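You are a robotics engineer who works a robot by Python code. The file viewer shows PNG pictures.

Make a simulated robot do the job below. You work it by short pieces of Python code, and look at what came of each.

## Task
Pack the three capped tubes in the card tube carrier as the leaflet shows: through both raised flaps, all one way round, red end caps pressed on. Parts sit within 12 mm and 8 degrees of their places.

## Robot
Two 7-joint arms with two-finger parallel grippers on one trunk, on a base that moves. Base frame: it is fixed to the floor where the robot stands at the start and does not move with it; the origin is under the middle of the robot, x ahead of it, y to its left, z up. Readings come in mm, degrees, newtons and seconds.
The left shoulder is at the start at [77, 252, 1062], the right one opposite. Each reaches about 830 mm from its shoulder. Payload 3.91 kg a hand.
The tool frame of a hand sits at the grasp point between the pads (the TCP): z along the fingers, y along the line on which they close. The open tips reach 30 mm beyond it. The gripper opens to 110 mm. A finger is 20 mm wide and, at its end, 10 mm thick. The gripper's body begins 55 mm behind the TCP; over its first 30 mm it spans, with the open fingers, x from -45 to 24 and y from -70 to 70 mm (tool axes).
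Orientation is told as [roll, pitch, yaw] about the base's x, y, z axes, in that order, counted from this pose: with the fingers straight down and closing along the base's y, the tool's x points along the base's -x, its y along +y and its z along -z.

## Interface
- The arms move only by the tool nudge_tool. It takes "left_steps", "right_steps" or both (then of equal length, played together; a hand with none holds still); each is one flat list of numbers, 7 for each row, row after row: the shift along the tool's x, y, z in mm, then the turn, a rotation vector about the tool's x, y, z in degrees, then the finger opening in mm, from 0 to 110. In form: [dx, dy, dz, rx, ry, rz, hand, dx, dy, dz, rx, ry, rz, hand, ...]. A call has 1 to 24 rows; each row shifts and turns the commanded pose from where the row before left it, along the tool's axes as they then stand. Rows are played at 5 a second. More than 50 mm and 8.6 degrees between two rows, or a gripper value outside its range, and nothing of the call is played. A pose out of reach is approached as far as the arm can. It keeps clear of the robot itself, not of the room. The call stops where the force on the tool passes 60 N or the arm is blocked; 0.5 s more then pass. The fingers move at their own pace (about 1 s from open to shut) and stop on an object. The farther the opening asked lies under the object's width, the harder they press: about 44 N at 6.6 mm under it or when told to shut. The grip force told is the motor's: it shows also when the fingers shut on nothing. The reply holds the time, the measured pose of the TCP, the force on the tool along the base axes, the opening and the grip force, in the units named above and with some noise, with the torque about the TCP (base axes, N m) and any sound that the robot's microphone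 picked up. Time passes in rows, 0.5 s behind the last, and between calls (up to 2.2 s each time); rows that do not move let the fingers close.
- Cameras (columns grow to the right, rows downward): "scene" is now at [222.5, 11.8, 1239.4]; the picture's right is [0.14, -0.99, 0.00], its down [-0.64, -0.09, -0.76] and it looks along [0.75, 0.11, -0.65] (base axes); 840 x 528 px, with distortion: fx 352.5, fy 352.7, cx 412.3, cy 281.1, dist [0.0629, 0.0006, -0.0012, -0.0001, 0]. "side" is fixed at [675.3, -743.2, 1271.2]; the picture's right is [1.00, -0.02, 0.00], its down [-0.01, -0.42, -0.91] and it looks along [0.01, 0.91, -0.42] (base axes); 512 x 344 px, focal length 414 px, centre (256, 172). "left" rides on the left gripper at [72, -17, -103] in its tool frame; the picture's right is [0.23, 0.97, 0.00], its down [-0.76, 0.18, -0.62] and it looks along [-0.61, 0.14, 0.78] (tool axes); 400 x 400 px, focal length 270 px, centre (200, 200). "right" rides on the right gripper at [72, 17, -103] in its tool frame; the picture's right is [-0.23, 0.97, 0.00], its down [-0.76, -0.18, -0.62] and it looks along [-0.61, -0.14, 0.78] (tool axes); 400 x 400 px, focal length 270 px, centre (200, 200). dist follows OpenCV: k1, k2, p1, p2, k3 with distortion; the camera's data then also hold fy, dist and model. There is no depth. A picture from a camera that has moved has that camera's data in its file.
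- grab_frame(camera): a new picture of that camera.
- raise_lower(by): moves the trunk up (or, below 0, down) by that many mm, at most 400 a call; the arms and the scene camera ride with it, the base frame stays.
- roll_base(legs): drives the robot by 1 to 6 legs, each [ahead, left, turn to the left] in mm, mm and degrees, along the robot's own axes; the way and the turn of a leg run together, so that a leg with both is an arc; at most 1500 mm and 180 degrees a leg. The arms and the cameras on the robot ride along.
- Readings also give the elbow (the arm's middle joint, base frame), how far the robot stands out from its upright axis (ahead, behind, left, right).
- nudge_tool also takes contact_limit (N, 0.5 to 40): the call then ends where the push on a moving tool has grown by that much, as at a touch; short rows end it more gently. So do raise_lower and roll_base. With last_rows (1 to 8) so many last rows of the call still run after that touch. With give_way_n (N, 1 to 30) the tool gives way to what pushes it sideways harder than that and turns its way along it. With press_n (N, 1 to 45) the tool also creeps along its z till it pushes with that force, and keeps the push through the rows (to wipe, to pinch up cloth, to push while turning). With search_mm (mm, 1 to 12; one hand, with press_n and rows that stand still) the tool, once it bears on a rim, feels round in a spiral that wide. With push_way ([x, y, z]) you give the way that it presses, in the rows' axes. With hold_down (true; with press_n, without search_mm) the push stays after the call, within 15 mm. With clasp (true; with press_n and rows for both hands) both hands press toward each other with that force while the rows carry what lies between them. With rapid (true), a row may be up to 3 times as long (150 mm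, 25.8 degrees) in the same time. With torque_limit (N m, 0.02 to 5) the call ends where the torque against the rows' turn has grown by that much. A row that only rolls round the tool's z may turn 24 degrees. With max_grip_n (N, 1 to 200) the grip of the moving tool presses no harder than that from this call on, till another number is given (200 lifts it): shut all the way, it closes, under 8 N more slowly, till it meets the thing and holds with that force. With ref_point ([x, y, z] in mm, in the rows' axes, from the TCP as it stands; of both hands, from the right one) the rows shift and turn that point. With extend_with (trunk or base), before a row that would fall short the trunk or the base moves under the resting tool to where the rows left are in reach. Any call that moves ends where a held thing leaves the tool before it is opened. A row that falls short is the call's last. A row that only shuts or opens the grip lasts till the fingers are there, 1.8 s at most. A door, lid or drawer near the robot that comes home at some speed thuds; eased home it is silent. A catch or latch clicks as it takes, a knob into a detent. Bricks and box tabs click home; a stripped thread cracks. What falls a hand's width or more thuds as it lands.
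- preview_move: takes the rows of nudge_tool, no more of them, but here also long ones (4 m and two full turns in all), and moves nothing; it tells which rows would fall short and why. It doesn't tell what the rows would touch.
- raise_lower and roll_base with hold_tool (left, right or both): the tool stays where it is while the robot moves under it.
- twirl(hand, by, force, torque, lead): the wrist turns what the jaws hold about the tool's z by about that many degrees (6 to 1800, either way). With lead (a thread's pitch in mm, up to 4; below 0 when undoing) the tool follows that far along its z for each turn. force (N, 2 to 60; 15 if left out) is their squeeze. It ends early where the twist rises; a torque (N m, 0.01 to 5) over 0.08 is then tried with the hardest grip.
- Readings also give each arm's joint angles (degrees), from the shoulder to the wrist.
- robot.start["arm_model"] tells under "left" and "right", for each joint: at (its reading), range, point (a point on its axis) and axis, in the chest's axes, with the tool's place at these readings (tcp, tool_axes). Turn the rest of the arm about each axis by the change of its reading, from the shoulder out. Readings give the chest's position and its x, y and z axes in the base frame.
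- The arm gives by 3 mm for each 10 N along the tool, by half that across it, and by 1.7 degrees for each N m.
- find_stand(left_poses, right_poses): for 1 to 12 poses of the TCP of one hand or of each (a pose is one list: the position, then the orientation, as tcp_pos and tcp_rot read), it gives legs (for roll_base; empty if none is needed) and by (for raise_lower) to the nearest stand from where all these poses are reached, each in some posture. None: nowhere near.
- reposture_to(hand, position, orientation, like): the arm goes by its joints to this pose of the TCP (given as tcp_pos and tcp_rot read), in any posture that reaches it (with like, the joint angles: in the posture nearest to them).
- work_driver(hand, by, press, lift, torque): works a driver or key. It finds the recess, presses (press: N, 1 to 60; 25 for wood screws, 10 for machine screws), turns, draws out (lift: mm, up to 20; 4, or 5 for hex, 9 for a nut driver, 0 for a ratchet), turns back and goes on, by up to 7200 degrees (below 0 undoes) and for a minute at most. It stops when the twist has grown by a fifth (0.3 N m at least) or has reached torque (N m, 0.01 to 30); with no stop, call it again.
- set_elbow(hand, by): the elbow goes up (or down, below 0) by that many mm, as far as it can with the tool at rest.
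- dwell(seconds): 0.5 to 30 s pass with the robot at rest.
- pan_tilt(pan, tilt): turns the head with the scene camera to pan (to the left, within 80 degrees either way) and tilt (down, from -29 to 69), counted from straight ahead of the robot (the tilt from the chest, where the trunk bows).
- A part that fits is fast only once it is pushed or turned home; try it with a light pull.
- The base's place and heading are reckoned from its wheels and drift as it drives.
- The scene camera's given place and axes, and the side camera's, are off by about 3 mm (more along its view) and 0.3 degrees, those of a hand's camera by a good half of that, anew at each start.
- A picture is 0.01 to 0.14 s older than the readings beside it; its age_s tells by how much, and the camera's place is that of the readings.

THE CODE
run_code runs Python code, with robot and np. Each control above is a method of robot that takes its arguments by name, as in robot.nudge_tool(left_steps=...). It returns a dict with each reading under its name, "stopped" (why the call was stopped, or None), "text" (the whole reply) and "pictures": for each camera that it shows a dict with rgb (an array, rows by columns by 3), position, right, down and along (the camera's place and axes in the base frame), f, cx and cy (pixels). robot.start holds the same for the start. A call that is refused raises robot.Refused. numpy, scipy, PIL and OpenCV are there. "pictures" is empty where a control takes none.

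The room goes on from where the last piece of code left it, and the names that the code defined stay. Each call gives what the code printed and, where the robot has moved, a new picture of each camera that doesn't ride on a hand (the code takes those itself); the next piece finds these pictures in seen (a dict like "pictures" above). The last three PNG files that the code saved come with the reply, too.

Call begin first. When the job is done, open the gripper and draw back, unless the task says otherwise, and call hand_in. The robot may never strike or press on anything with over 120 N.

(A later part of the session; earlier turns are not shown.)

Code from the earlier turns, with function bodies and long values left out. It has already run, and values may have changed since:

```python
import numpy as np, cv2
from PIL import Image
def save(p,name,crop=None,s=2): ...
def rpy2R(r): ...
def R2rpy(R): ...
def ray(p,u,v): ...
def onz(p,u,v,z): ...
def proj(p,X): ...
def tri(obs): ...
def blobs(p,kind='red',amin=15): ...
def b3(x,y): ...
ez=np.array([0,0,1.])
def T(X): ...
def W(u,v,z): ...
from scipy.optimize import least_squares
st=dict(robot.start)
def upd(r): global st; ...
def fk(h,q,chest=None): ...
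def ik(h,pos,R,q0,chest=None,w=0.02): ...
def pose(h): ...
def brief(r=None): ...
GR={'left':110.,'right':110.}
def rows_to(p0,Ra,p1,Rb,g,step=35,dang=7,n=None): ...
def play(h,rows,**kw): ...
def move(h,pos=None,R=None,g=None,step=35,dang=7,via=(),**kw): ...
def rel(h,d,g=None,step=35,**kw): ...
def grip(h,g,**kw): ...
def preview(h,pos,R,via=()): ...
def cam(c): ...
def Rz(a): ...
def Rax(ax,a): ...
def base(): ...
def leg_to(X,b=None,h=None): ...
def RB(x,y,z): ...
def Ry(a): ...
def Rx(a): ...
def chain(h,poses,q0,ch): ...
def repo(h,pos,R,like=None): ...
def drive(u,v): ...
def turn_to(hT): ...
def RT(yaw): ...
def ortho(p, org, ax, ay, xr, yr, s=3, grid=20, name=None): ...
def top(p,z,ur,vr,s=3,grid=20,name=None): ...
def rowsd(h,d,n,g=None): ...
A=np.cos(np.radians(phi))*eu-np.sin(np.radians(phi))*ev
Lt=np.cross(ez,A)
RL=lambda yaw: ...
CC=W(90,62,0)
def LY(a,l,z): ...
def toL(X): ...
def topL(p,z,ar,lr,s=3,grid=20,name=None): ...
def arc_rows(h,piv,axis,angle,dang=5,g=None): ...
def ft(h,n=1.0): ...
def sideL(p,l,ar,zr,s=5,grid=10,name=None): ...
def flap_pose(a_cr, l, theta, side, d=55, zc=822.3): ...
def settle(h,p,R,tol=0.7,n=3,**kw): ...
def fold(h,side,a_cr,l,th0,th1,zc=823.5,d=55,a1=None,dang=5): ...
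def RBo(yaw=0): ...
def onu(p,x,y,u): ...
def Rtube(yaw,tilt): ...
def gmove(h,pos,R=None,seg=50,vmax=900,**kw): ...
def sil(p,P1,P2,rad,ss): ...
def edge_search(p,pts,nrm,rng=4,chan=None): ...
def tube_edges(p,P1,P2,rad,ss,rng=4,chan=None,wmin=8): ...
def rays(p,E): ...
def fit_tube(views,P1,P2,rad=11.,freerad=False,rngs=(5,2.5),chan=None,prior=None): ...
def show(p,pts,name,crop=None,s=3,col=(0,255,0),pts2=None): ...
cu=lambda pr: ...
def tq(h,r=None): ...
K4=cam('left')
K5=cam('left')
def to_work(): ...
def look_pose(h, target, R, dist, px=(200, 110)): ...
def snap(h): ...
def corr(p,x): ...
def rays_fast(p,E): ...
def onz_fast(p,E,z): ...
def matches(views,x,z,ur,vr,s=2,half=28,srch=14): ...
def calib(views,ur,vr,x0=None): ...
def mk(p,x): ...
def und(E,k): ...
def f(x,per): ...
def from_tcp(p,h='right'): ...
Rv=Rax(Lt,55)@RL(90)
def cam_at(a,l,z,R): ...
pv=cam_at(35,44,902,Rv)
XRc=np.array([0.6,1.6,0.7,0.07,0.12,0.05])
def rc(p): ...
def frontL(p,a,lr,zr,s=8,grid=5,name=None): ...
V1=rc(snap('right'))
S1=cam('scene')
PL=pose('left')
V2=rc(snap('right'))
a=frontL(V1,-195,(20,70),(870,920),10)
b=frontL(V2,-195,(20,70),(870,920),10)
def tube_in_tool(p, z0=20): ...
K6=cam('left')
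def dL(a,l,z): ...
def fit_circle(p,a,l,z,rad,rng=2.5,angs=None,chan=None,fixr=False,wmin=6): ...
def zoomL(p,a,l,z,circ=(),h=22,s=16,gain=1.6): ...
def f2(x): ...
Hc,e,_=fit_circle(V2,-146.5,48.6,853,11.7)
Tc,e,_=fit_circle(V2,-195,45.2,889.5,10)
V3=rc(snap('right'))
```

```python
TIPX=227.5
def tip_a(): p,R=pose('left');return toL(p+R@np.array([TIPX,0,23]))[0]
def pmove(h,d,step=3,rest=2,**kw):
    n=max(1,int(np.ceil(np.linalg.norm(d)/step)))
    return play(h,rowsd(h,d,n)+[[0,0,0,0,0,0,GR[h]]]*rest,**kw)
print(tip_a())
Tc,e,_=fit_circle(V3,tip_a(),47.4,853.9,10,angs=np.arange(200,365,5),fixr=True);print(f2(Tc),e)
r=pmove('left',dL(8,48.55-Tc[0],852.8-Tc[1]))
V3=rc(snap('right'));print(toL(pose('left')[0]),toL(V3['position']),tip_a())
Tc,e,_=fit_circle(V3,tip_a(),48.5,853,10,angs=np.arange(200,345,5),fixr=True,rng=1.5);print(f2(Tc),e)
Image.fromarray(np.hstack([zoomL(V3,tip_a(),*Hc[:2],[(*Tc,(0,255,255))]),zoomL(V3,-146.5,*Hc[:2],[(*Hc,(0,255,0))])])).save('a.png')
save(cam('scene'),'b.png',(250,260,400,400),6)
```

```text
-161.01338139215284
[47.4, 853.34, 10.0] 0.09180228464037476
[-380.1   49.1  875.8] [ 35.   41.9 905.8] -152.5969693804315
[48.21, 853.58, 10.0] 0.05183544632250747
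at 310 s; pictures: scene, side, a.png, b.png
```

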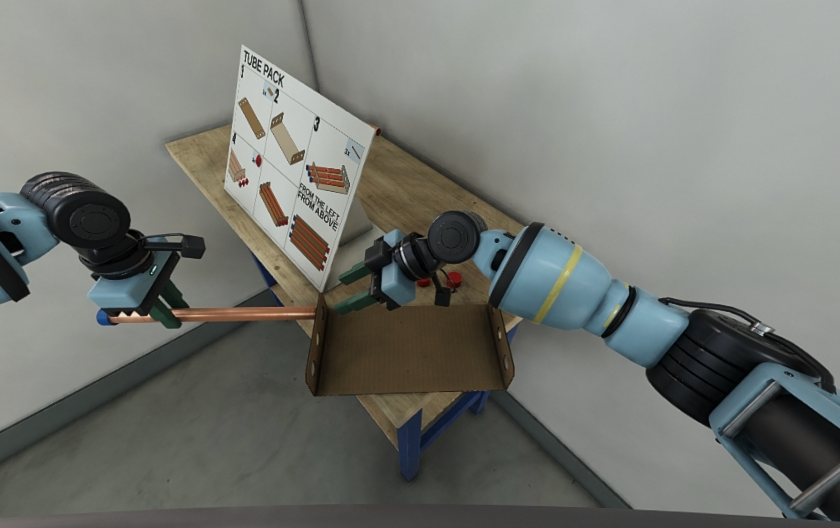

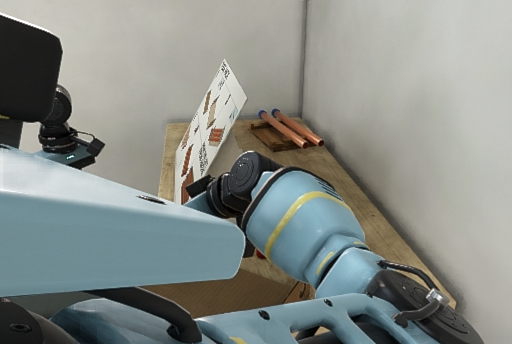

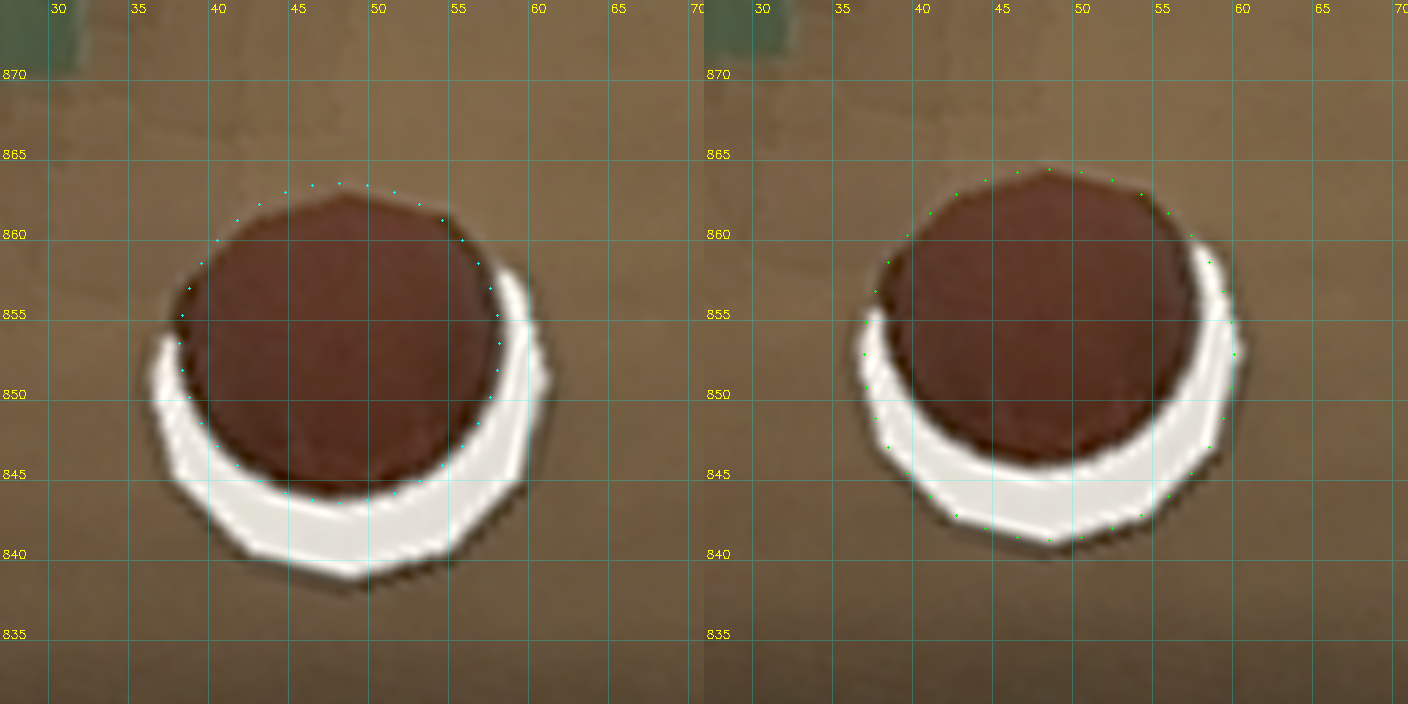

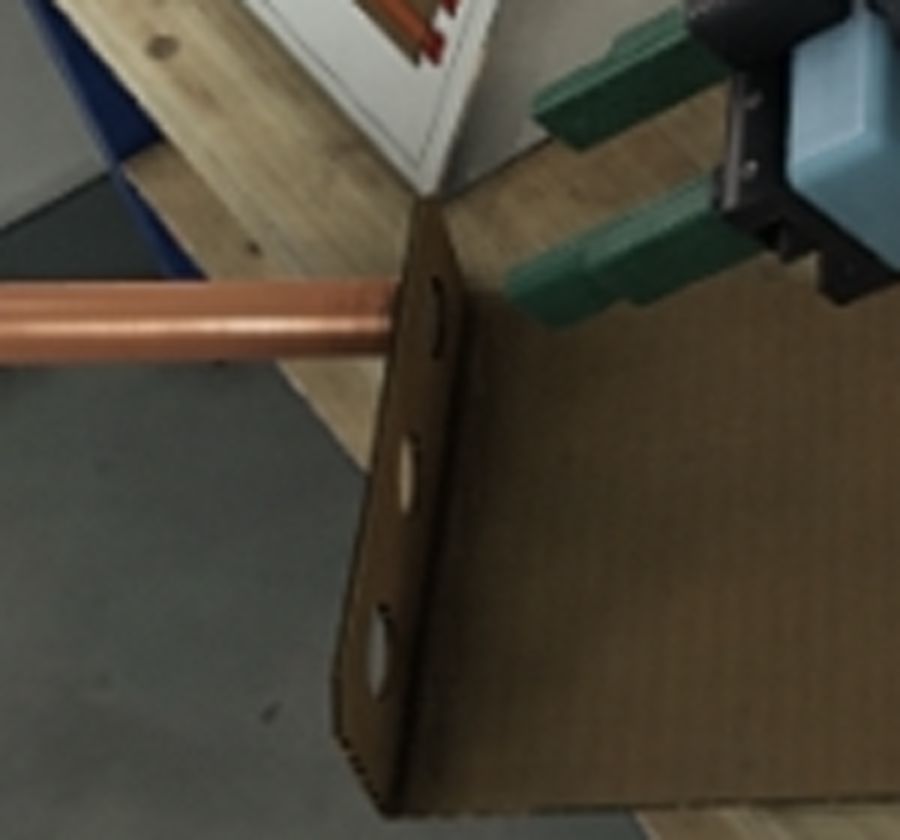

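```python
def meas_tip(guess):
    V=rc(snap('right'));Tc,e,_=fit_circle(V,tip_a(),*guess,10,angs=np.arange(195,350,5),fixr=True,rng=1.5)
    print('tip a %.1f'%tip_a(),f2(Tc[:2]),'res %.2f'%e,'tcp',toL(pose('left')[0]),'cam',toL(V['position']));return V,Tc
for i in range(3):
    err=np.array([48.55,852.8])-Tc[:2]
    if np.abs(err).max()<0.3: break
    r=pmove('left',dL(0.7,*err))
    V3,Tc=meas_tip(Tc[:2]+err/2)
Image.fromarray(np.hstack([zoomL(V3,tip_a(),*Hc[:2],[(*Tc,(0,255,255))]),zoomL(V3,-146.5,*Hc[:2],[(*Hc,(0,255,0))])])).save('a.png')
```

```text
tip a -151.3 [48.2, 853.03] res 0.08 tcp [-378.7   48.4  874.4] cam [ 35.   41.9 905.8]
tip a -151.7 [48.48, 852.4] res 0.09 tcp [-379.2   48.8  873.2] cam [ 35.   41.9 905.8]
tip a -149.6 [48.56, 853.41] res 0.08 tcp [-377.    48.7  876.6] cam [ 35.   41.9 905.8]
at 314 s; pictures: scene, side, a.png
```

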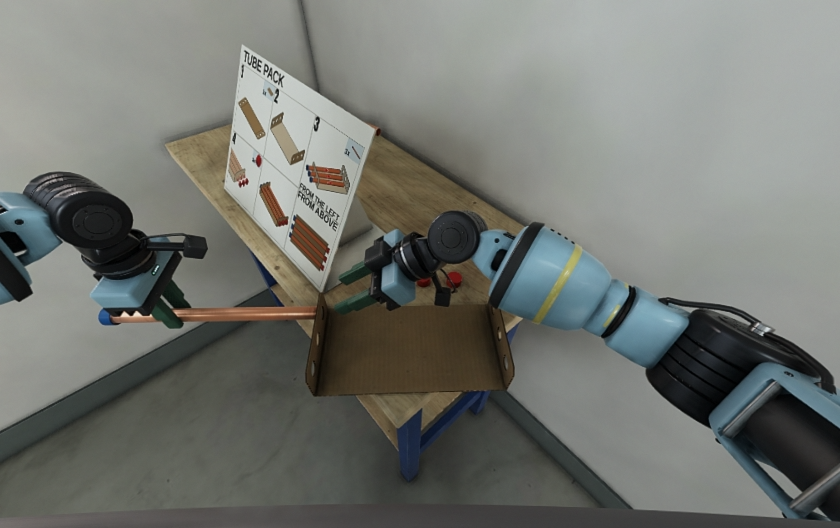

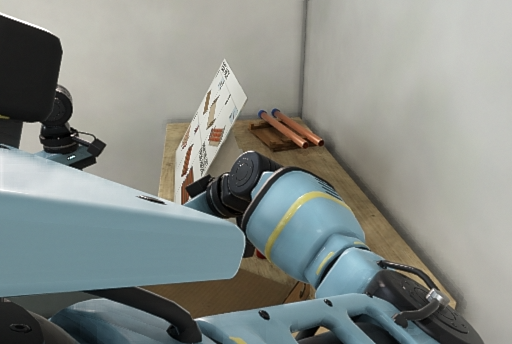

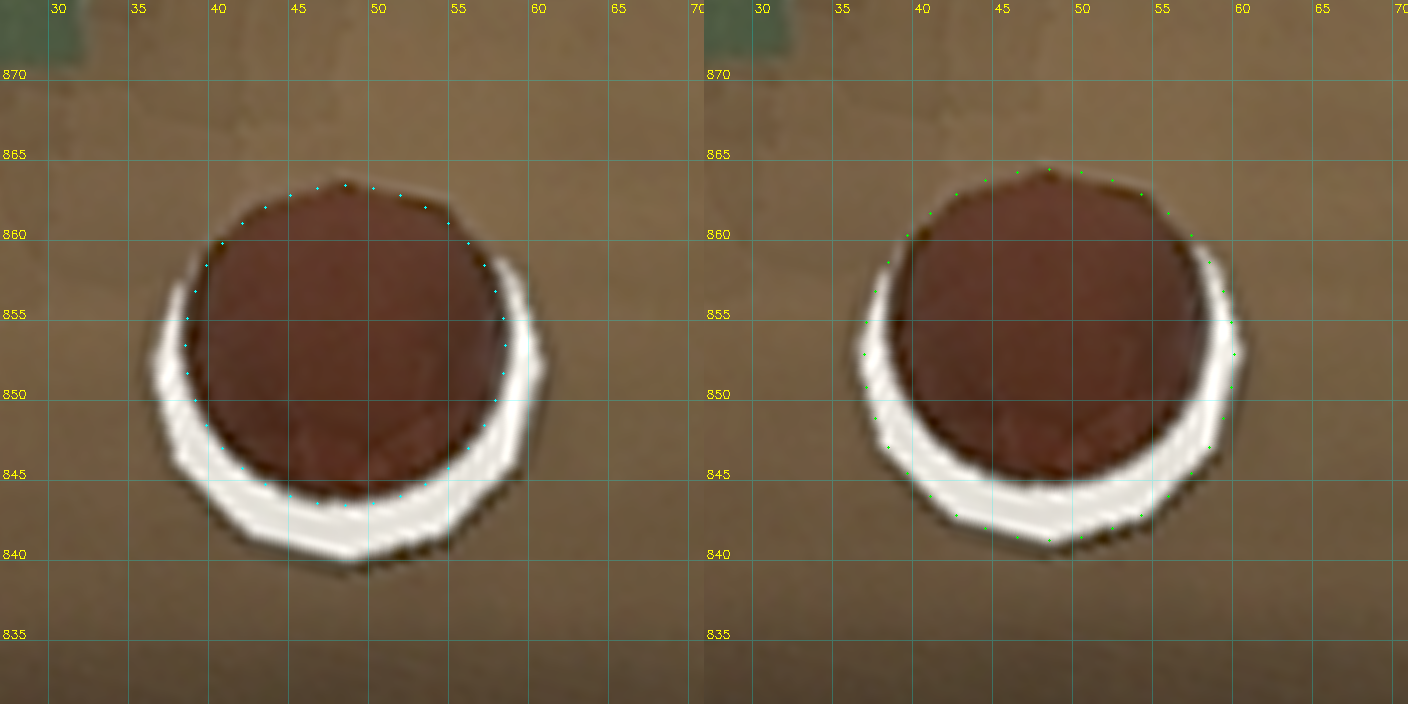

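```python
r=pmove('left',dL(4,0,-0.25),step=1);V3=rc(snap('right'))
r=pmove('left',dL(8,0,0),step=1.5);V4=rc(snap('right'))
Image.fromarray(np.hstack([zoomL(V3,-146.5,*Hc[:2],[(*Hc,(0,255,0))],h=34,s=10),zoomL(V4,-146.5,*Hc[:2],[(*Hc,(0,255,0))],h=34,s=10)])).save('a.png')
save(cam('scene'),'b.png',(250,260,400,400),6)
```

```text
at 318 s; pictures: scene, side, a.png, b.png
```

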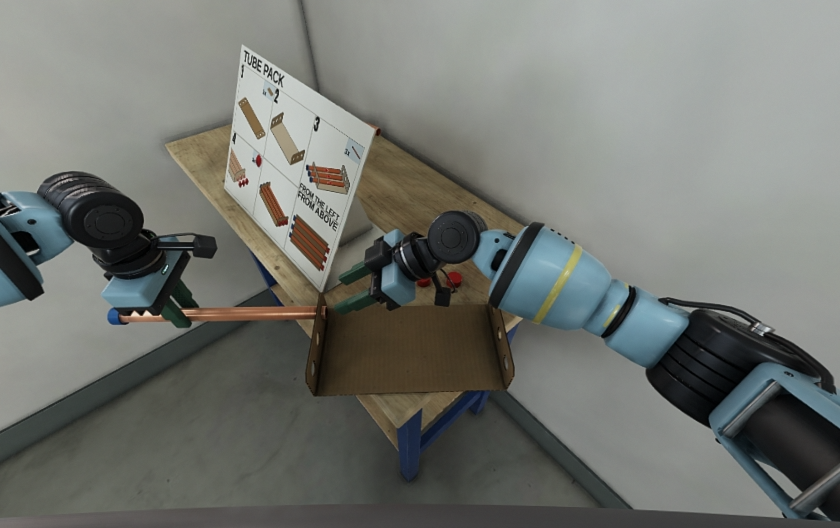

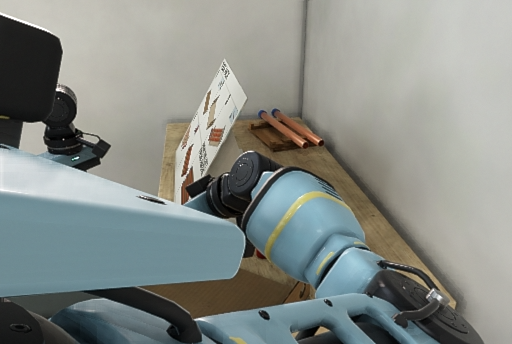

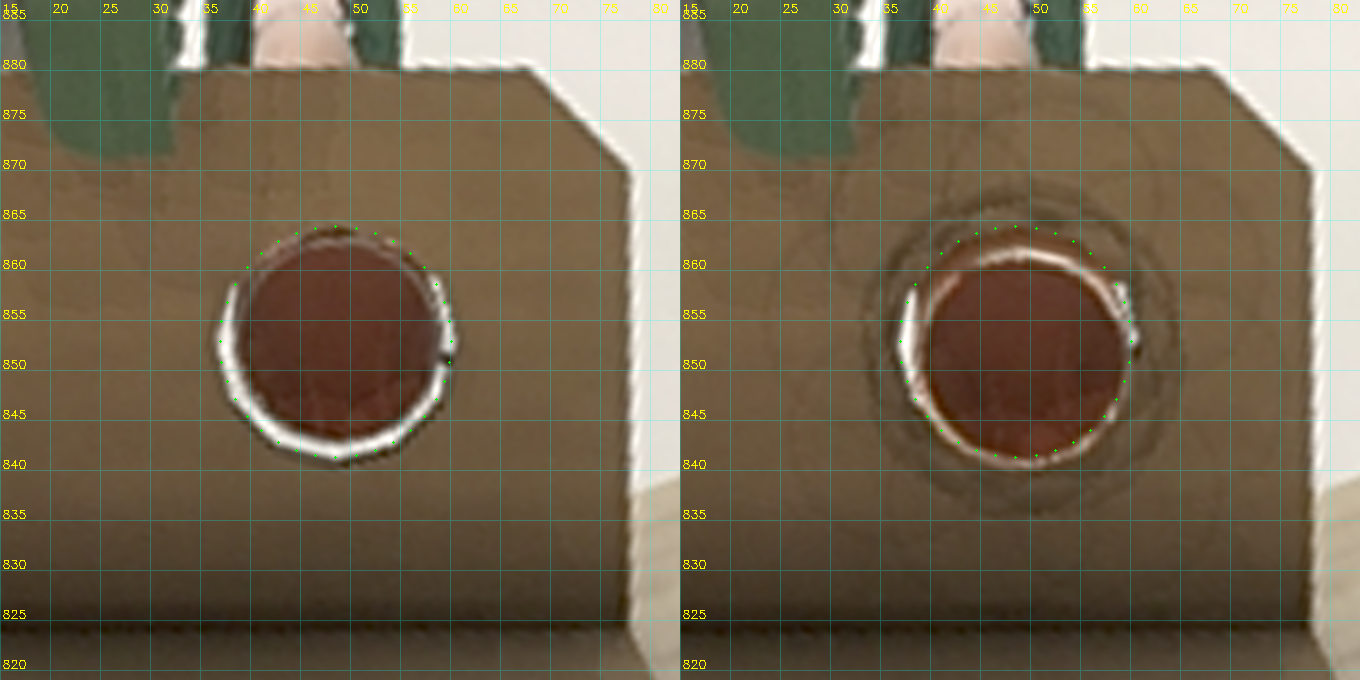

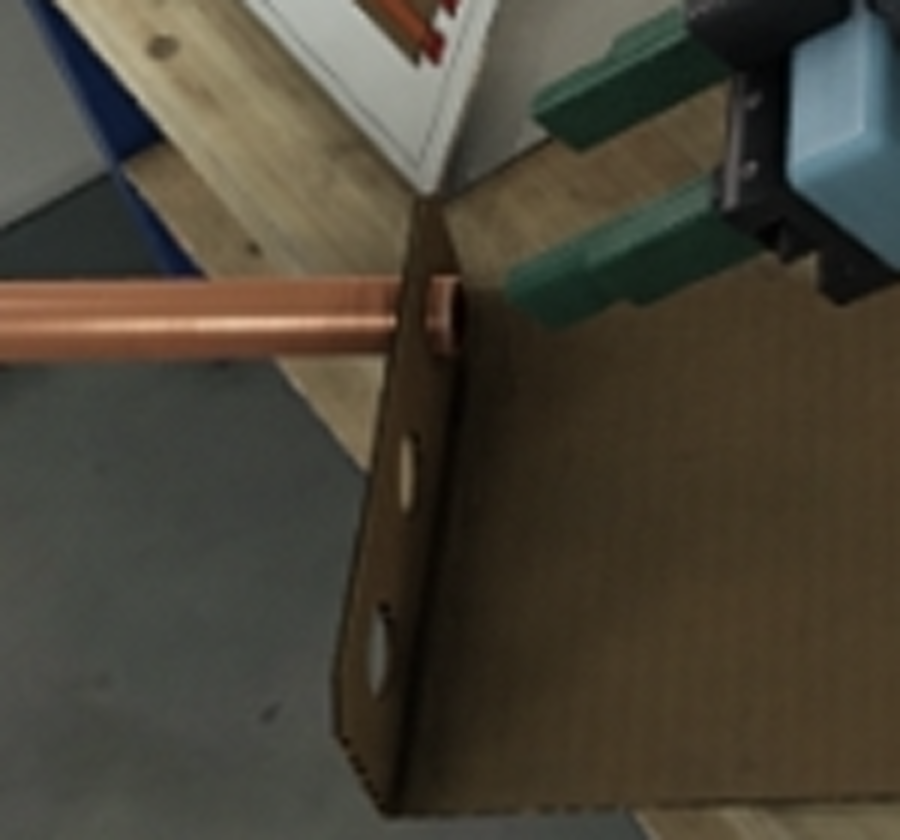

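```python
TA=-139.0
r=rel('right',dL(20,-10,60))
pv2=cam_at(315,48,856,Rv)
r=move('right',pv2+[0,0,15],Rv,g=74,via=[(pv2+[0,0,100],Rv)]);brief()
r=move('right',pv2,Rv,step=5,contact_limit=4)
V5=rc(snap('right'));print(toL(V5['position']),toL(pose('right')[0]))
save(V5,'a.png');frontL(V5,144,(-60,110),(810,900),7,name='b.png');save(cam('scene'),'c.png',(440,240,640,420),5)
```

```text
t 321.7 stopped None base [347.2, -612.3, 56.5]
  left pos [317.4, 13.2, 875.8] T [-158.1  336.   875.8] rot [0.1, -0.1, 147.8] F [0.1, 0.0, -2.3] w 21.1 44.3 q [101  60 -91  96  83 -80 128] elb [-448.2  245.6 1126.3]
  right pos [797.1, -266.4, 868.7] T [278.   -7.6 868.7] rot [0.1, -55.2, 148.0] F [-0.4, 0.0, -0.4] w 74.0 0.1 q [ 71  44 -55  80 114 -67 -76] elb [ 300.6 -401.2 1003.3]
[313.8  48.5 858.2] [189.1  65.8 856.7]
at 323 s; pictures: scene, side, a.png, b.png, c.png
```

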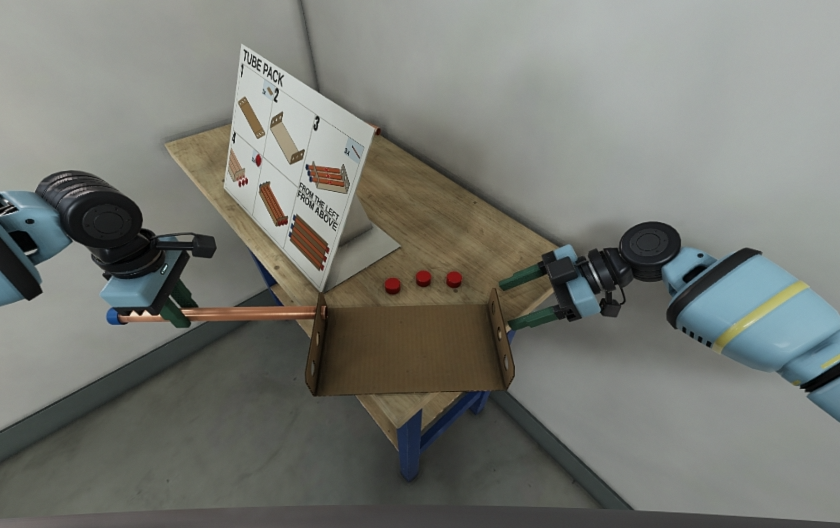

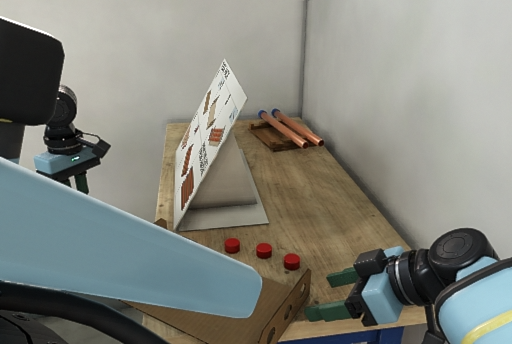

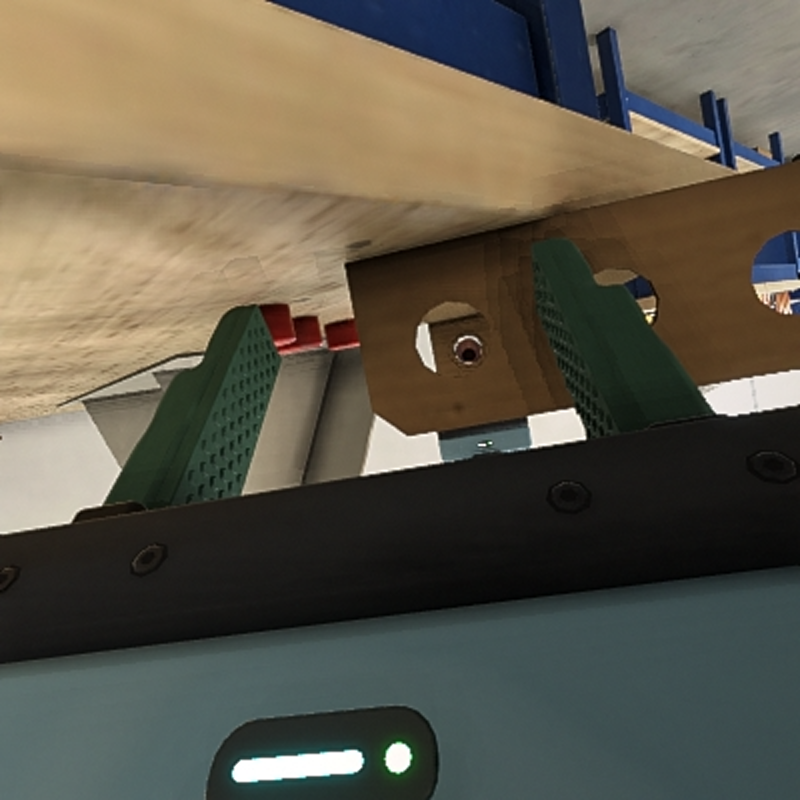

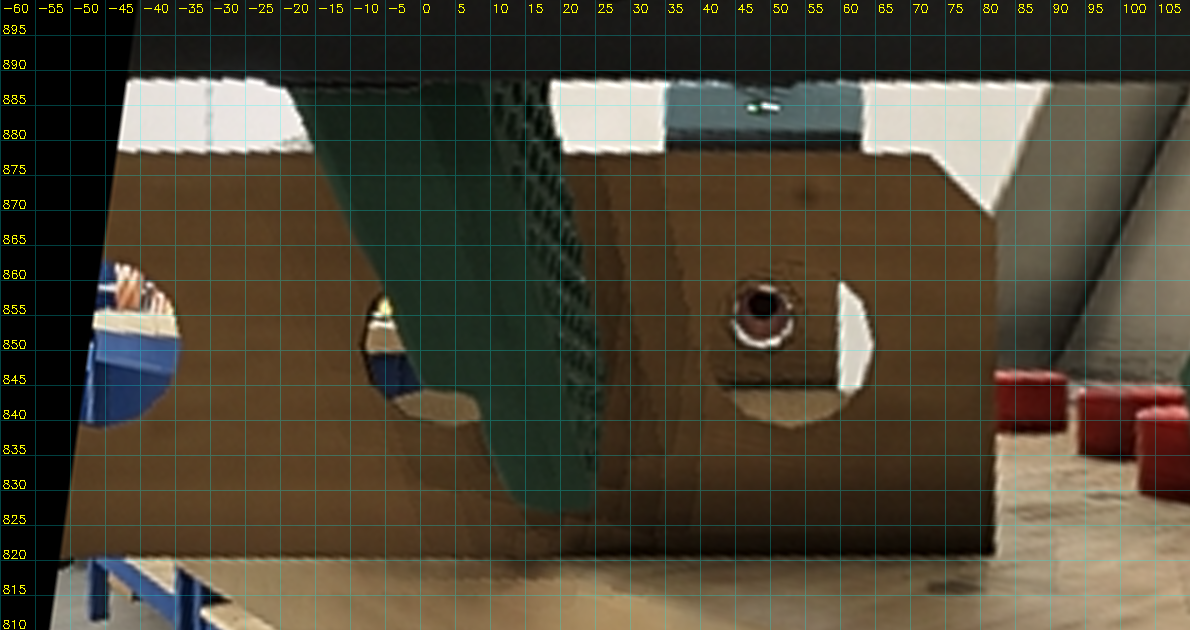

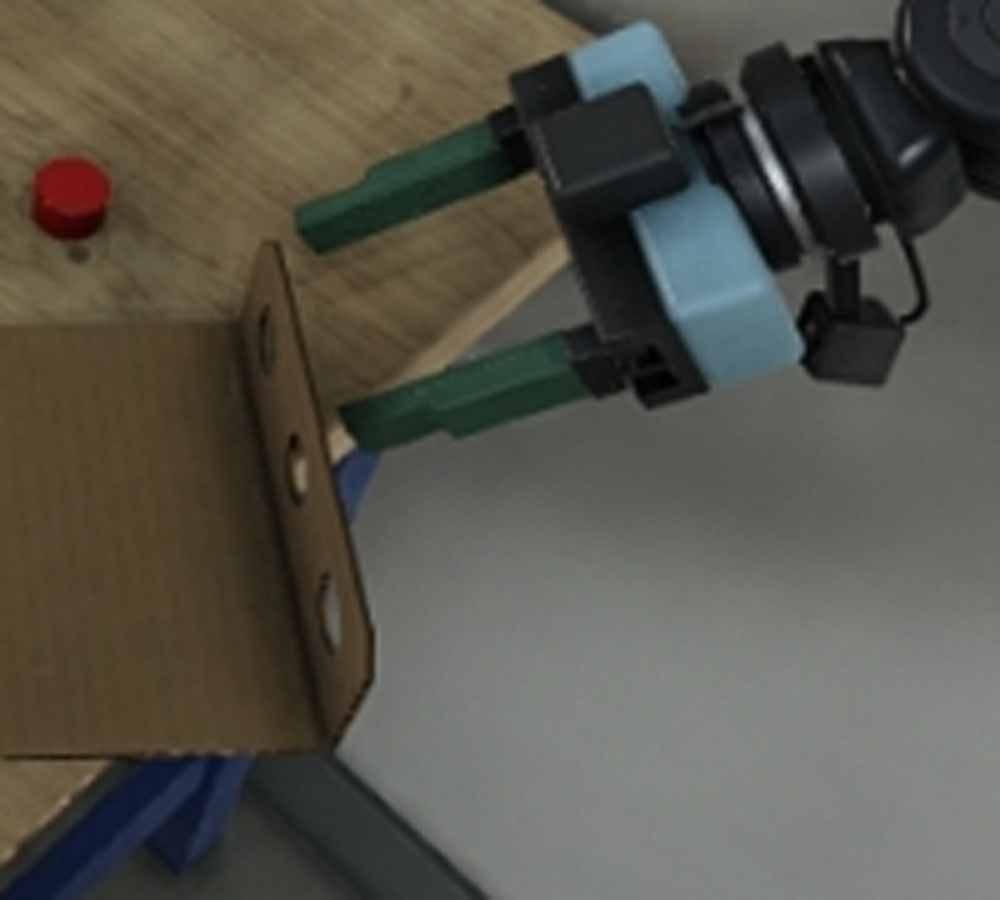

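```python
r=pmove('right',dL(-13,4,-2),contact_limit=3)
V5=rc(snap('right'));ims=[zoomL(V5,143,53,851,h=34,s=6)];S0=cam('scene');ss=[S0]
for i in range(2):
    r=pmove('left',dL(45,0,0),step=4,contact_limit=3);TA+=45
    V=rc(snap('right'));ims.append(zoomL(V,143,53,851,h=34,s=6));ss.append(cam('scene'));print(r['stopped'],tq('left'),toL(pose('left')[0]))
Image.fromarray(np.hstack(ims)).save('a.png')
Image.fromarray(np.vstack([cv2.resize(p['rgb'][275:405,270:540],None,fx=3,fy=3,interpolation=cv2.INTER_CUBIC) for p in (ss[0],ss[-1])])).save('b.png')
```

```text
None ([-0.0, -0.09, -0.01], [-0.3, -0.0, 3.0]) [-321.3   50.7  875.5]
None ([-0.02, -0.05, 0.02], [0.3, -0.1, 1.6]) [-276.3   49.5  873.8]
at 332 s; pictures: scene, side, a.png, b.png
```

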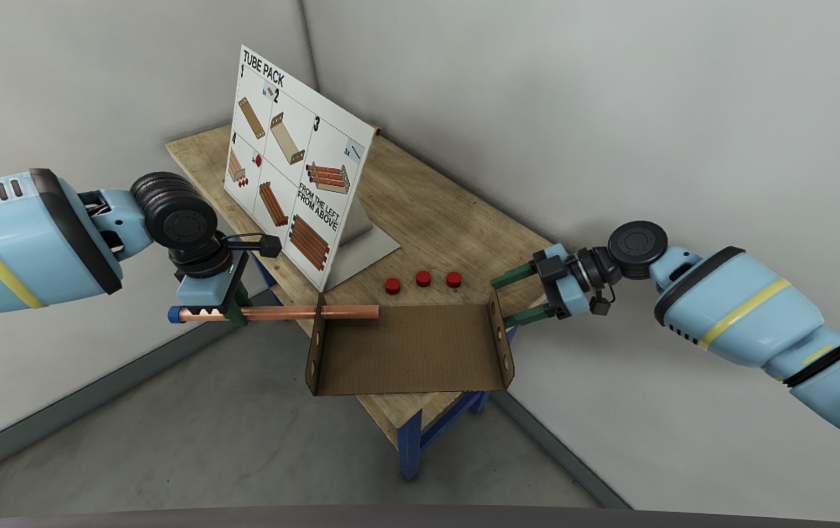

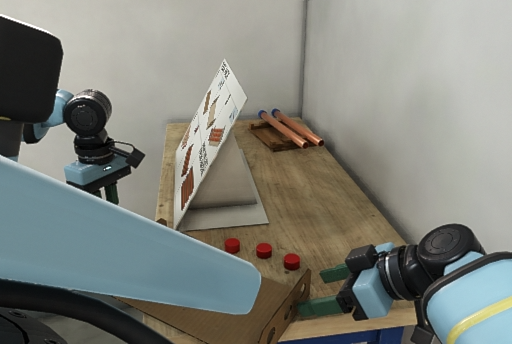

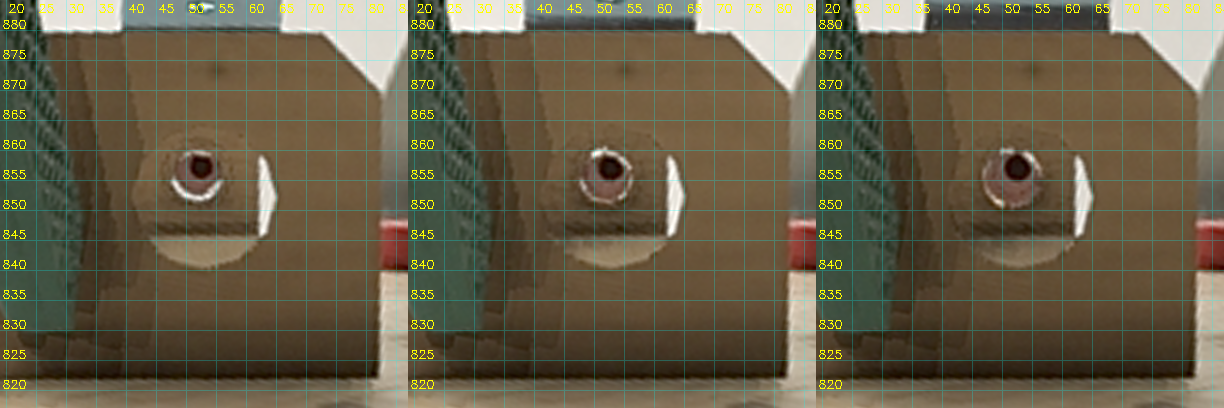

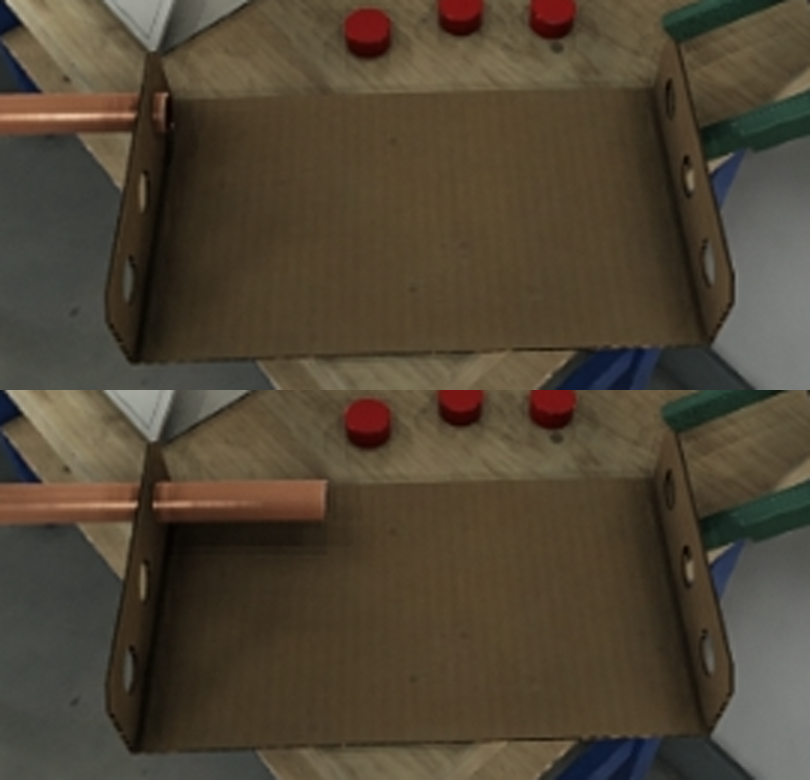

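```python
ims=[]
for d in (56,55):
    r=pmove('left',dL(d,0,0),step=4,contact_limit=3);TA+=d
    V=rc(snap('right'));ims.append(zoomL(V,143,53,851,h=34,s=8));print(r['stopped'],tq('left'),toL(pose('left')[0]))
Image.fromarray(np.hstack(ims)).save('a.png');V6=V
save(cam('scene'),'b.png',(220,240,540,410),4);save(cam('left'),'c.png');print(TA)
```

```text
None ([-0.01, -0.08, 0.01], [-0.2, 0.2, 1.8]) [-220.8   49.2  875.3]
None ([-0.01, -0.1, -0.02], [0.4, 0.7, 2.5]) [-166.6   49.2  875.2]
62.0
at 341 s; pictures: scene, side, a.png, b.png, c.png
```

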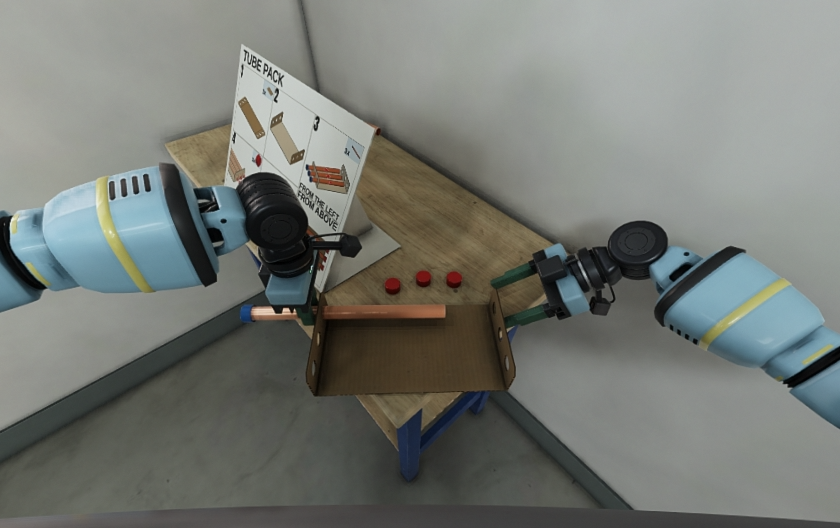

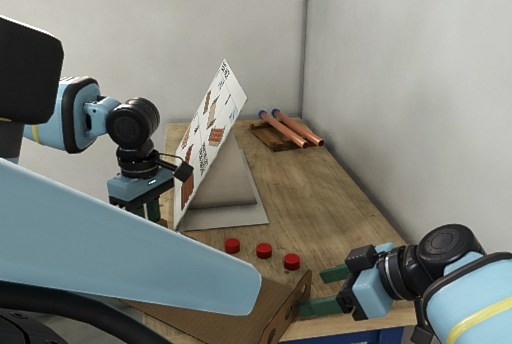

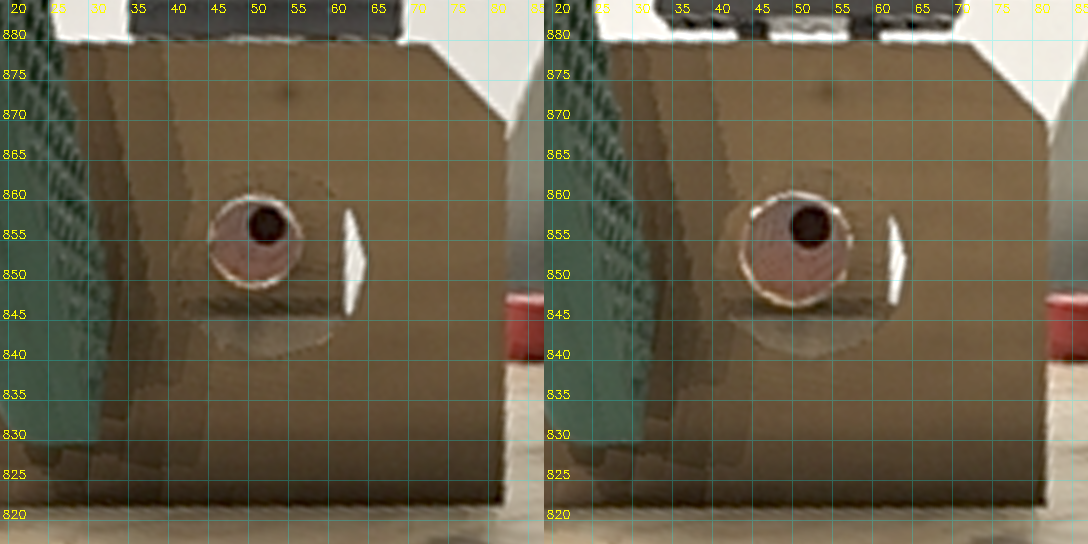

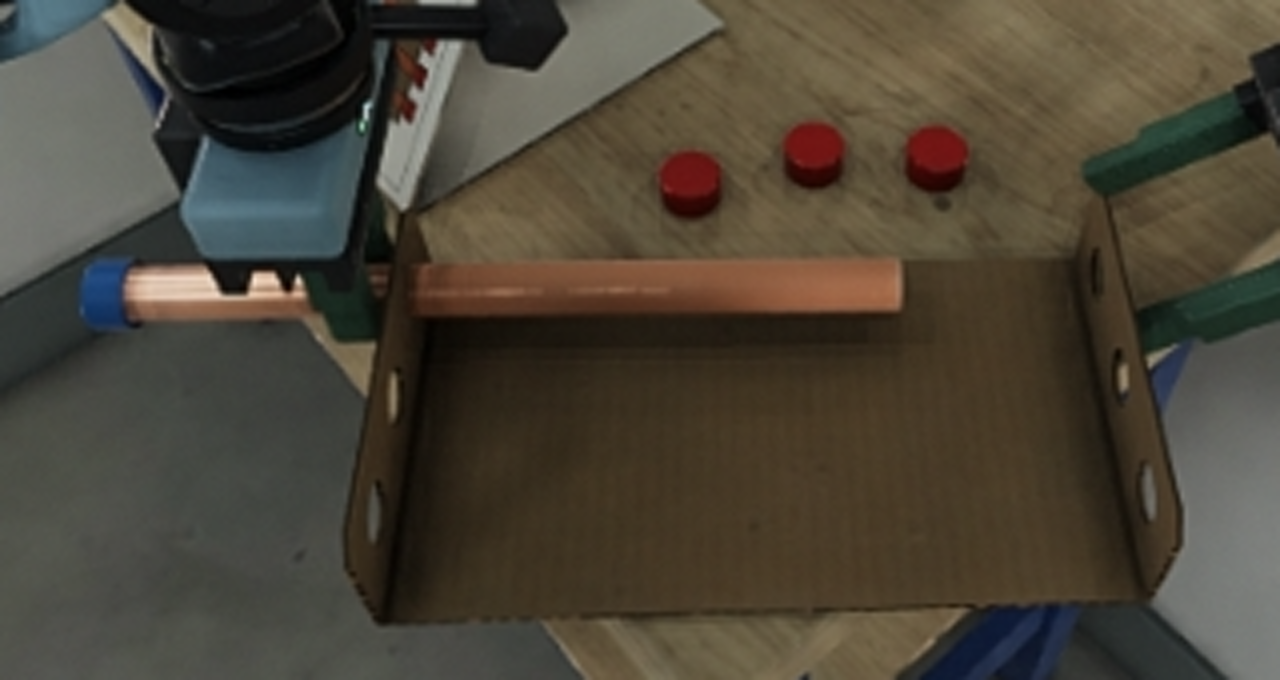

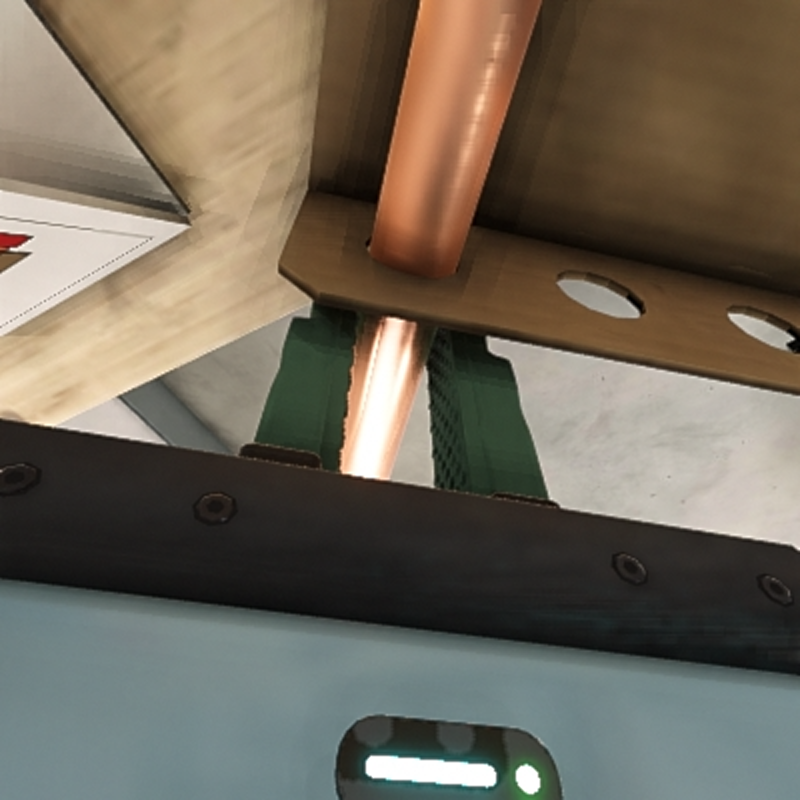

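```python
def trows(h,d=(0,0,0),rv=(0,0,0),n=1,rest=0,g=None):
    g=GR[h] if g is None else g
    return [[d[0]/n,d[1]/n,d[2]/n,rv[0]/n,rv[1]/n,rv[2]/n,g]]*n+[[0,0,0,0,0,0,g]]*rest
r=play('left',trows('left',(0,0,0.6),(0,-4.6,0),n=10,rest=2),ref_point=[20,0,23]);print(tq('left'),st['left_tcp_rot'])
Va=rc(snap('right'))
GR['left']=27;r=play('left',trows('left',rest=3));GR['left']=38;r=play('left',trows('left',rest=3))
Vb=rc(snap('right'))
Image.fromarray(np.hstack([zoomL(V,143,53,851,h=34,s=8) for V in (Va,Vb)])).save('a.png')
save(cam('scene'),'b.png',(220,240,540,410),4);save(cam('left'),'c.png')
```

```text
([-0.04, -0.06, 0.0], [-0.2, 0.3, 2.2]) [0.1, -4.5, 147.8]
at 346 s; pictures: scene, side, a.png, b.png, c.png
```

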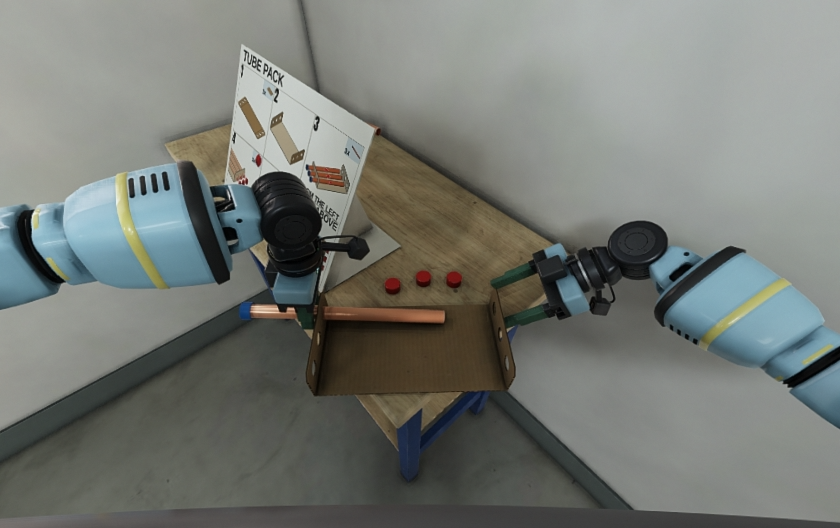

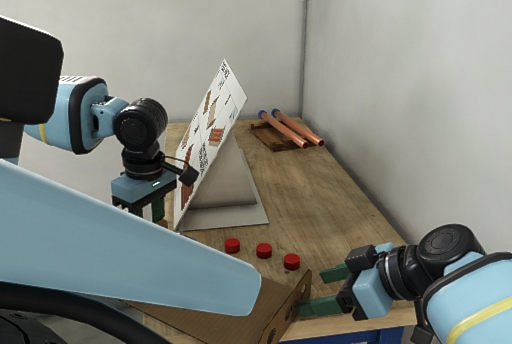

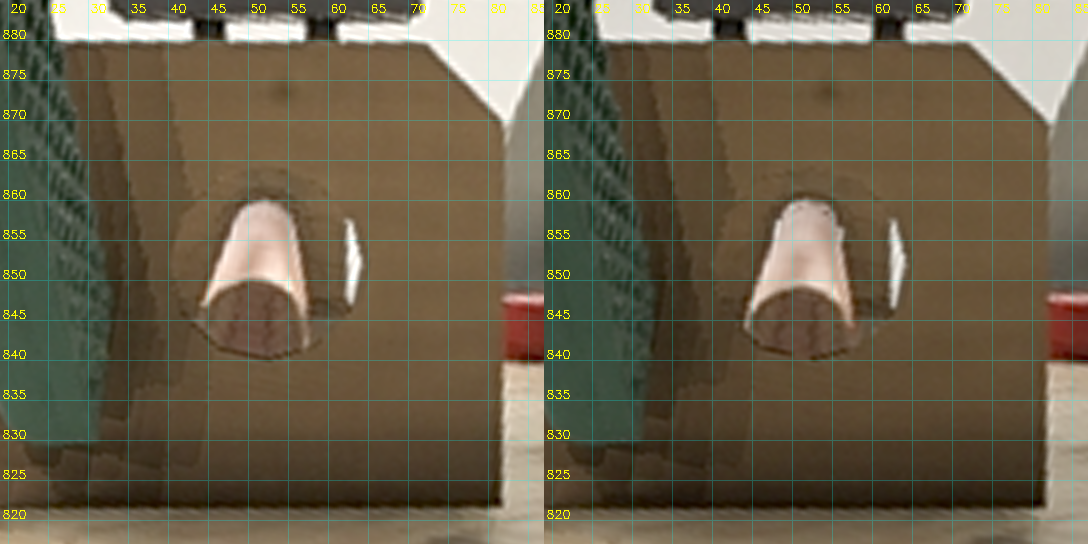

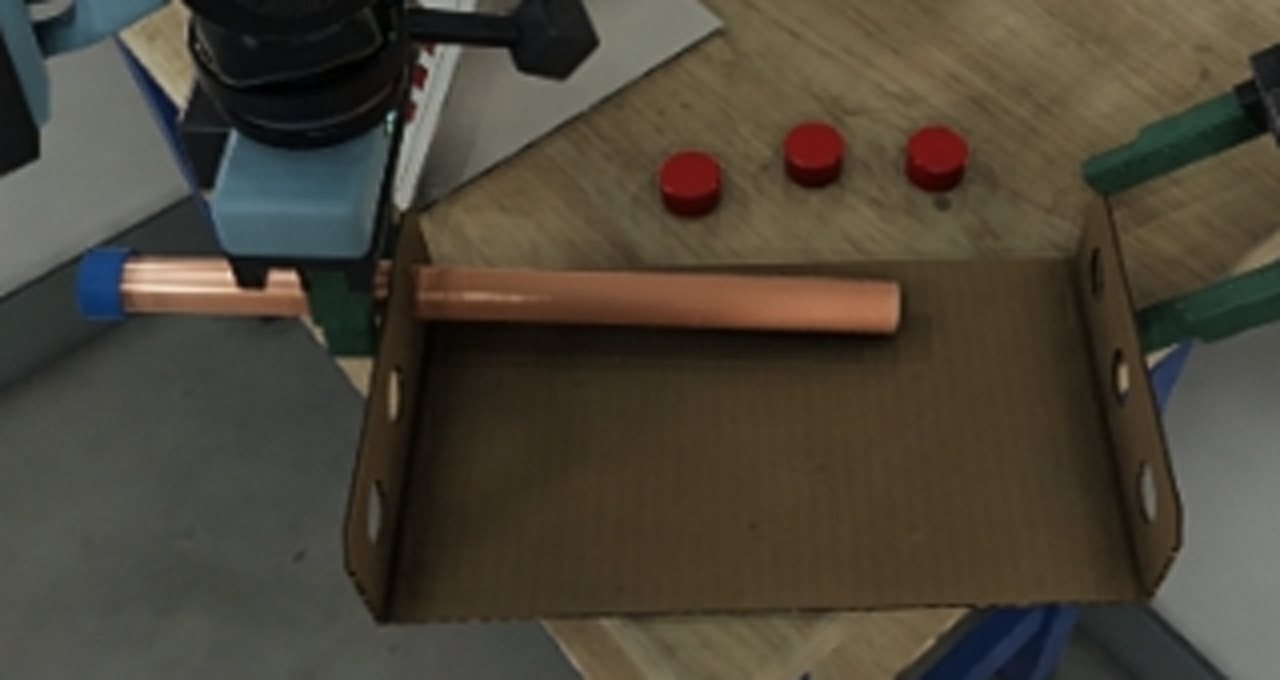

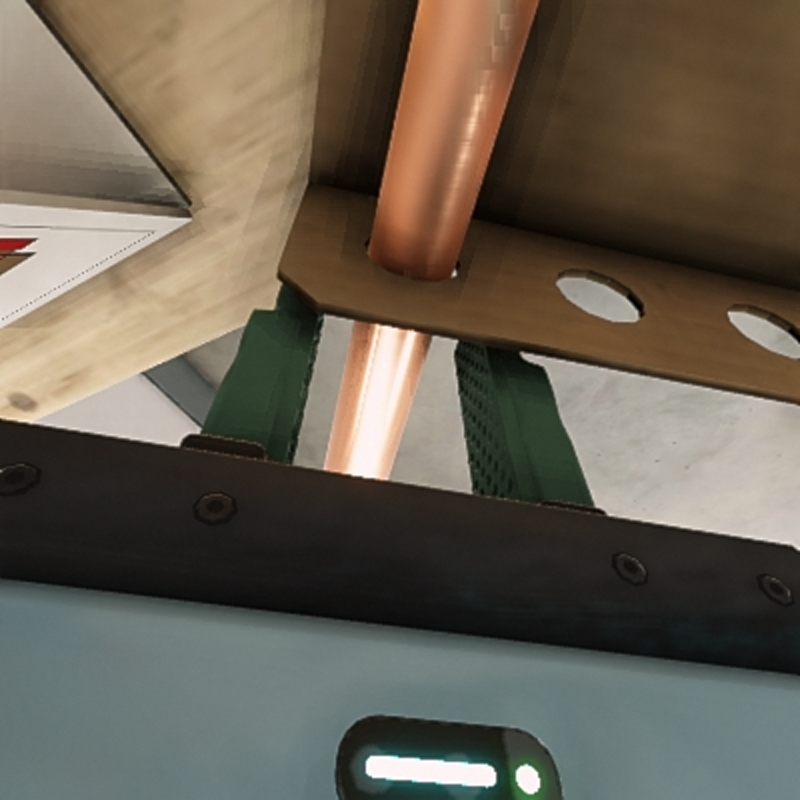

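```python
r=play('left',trows('left',(0,0,-55),n=4,rest=1)+trows('left',(120,0,0),n=6,rest=1)+trows('left',(0,0,35),n=3,rest=1))
r=play('left',trows('left',(0,0,26),n=7,rest=1),contact_limit=3);print(toL(pose('left')[0]))
K=cam('left');print(tube_in_tool(K,18)[:3])
r=grip('left',0);print(st['left_grip_width'],tq('left'))
r=play('left',trows('left',(0,0,-1.6),(0,4.6,0),n=10,rest=2),ref_point=[-100,0,18]);print(tq('left'),st['left_tcp_rot'],toL(pose('left')[0]))
Va=rc(snap('right'))
Image.fromarray(np.hstack([zoomL(V,143,53,851,h=34,s=8) for V in (V6,Va)])).save('a.png')
save(cam('scene'),'b.png',(220,240,540,410),4);save(cam('left'),'c.png')
```

```text
[-46.9  47.3 859.4]
(array([ 0. , -2.8, 16.2]), array([60. , -2.9, 16.6]), np.float64(0.020052812805735343))
21.2 ([0.04, 0.07, 0.02], [-0.2, -0.3, 0.7])
([-0.03, 0.17, -0.0], [-0.4, -1.0, 1.8]) [0.0, 0.1, 147.5] [-47.2  50.4 870.4]
at 355 s; pictures: scene, side, a.png, b.png, c.png
```

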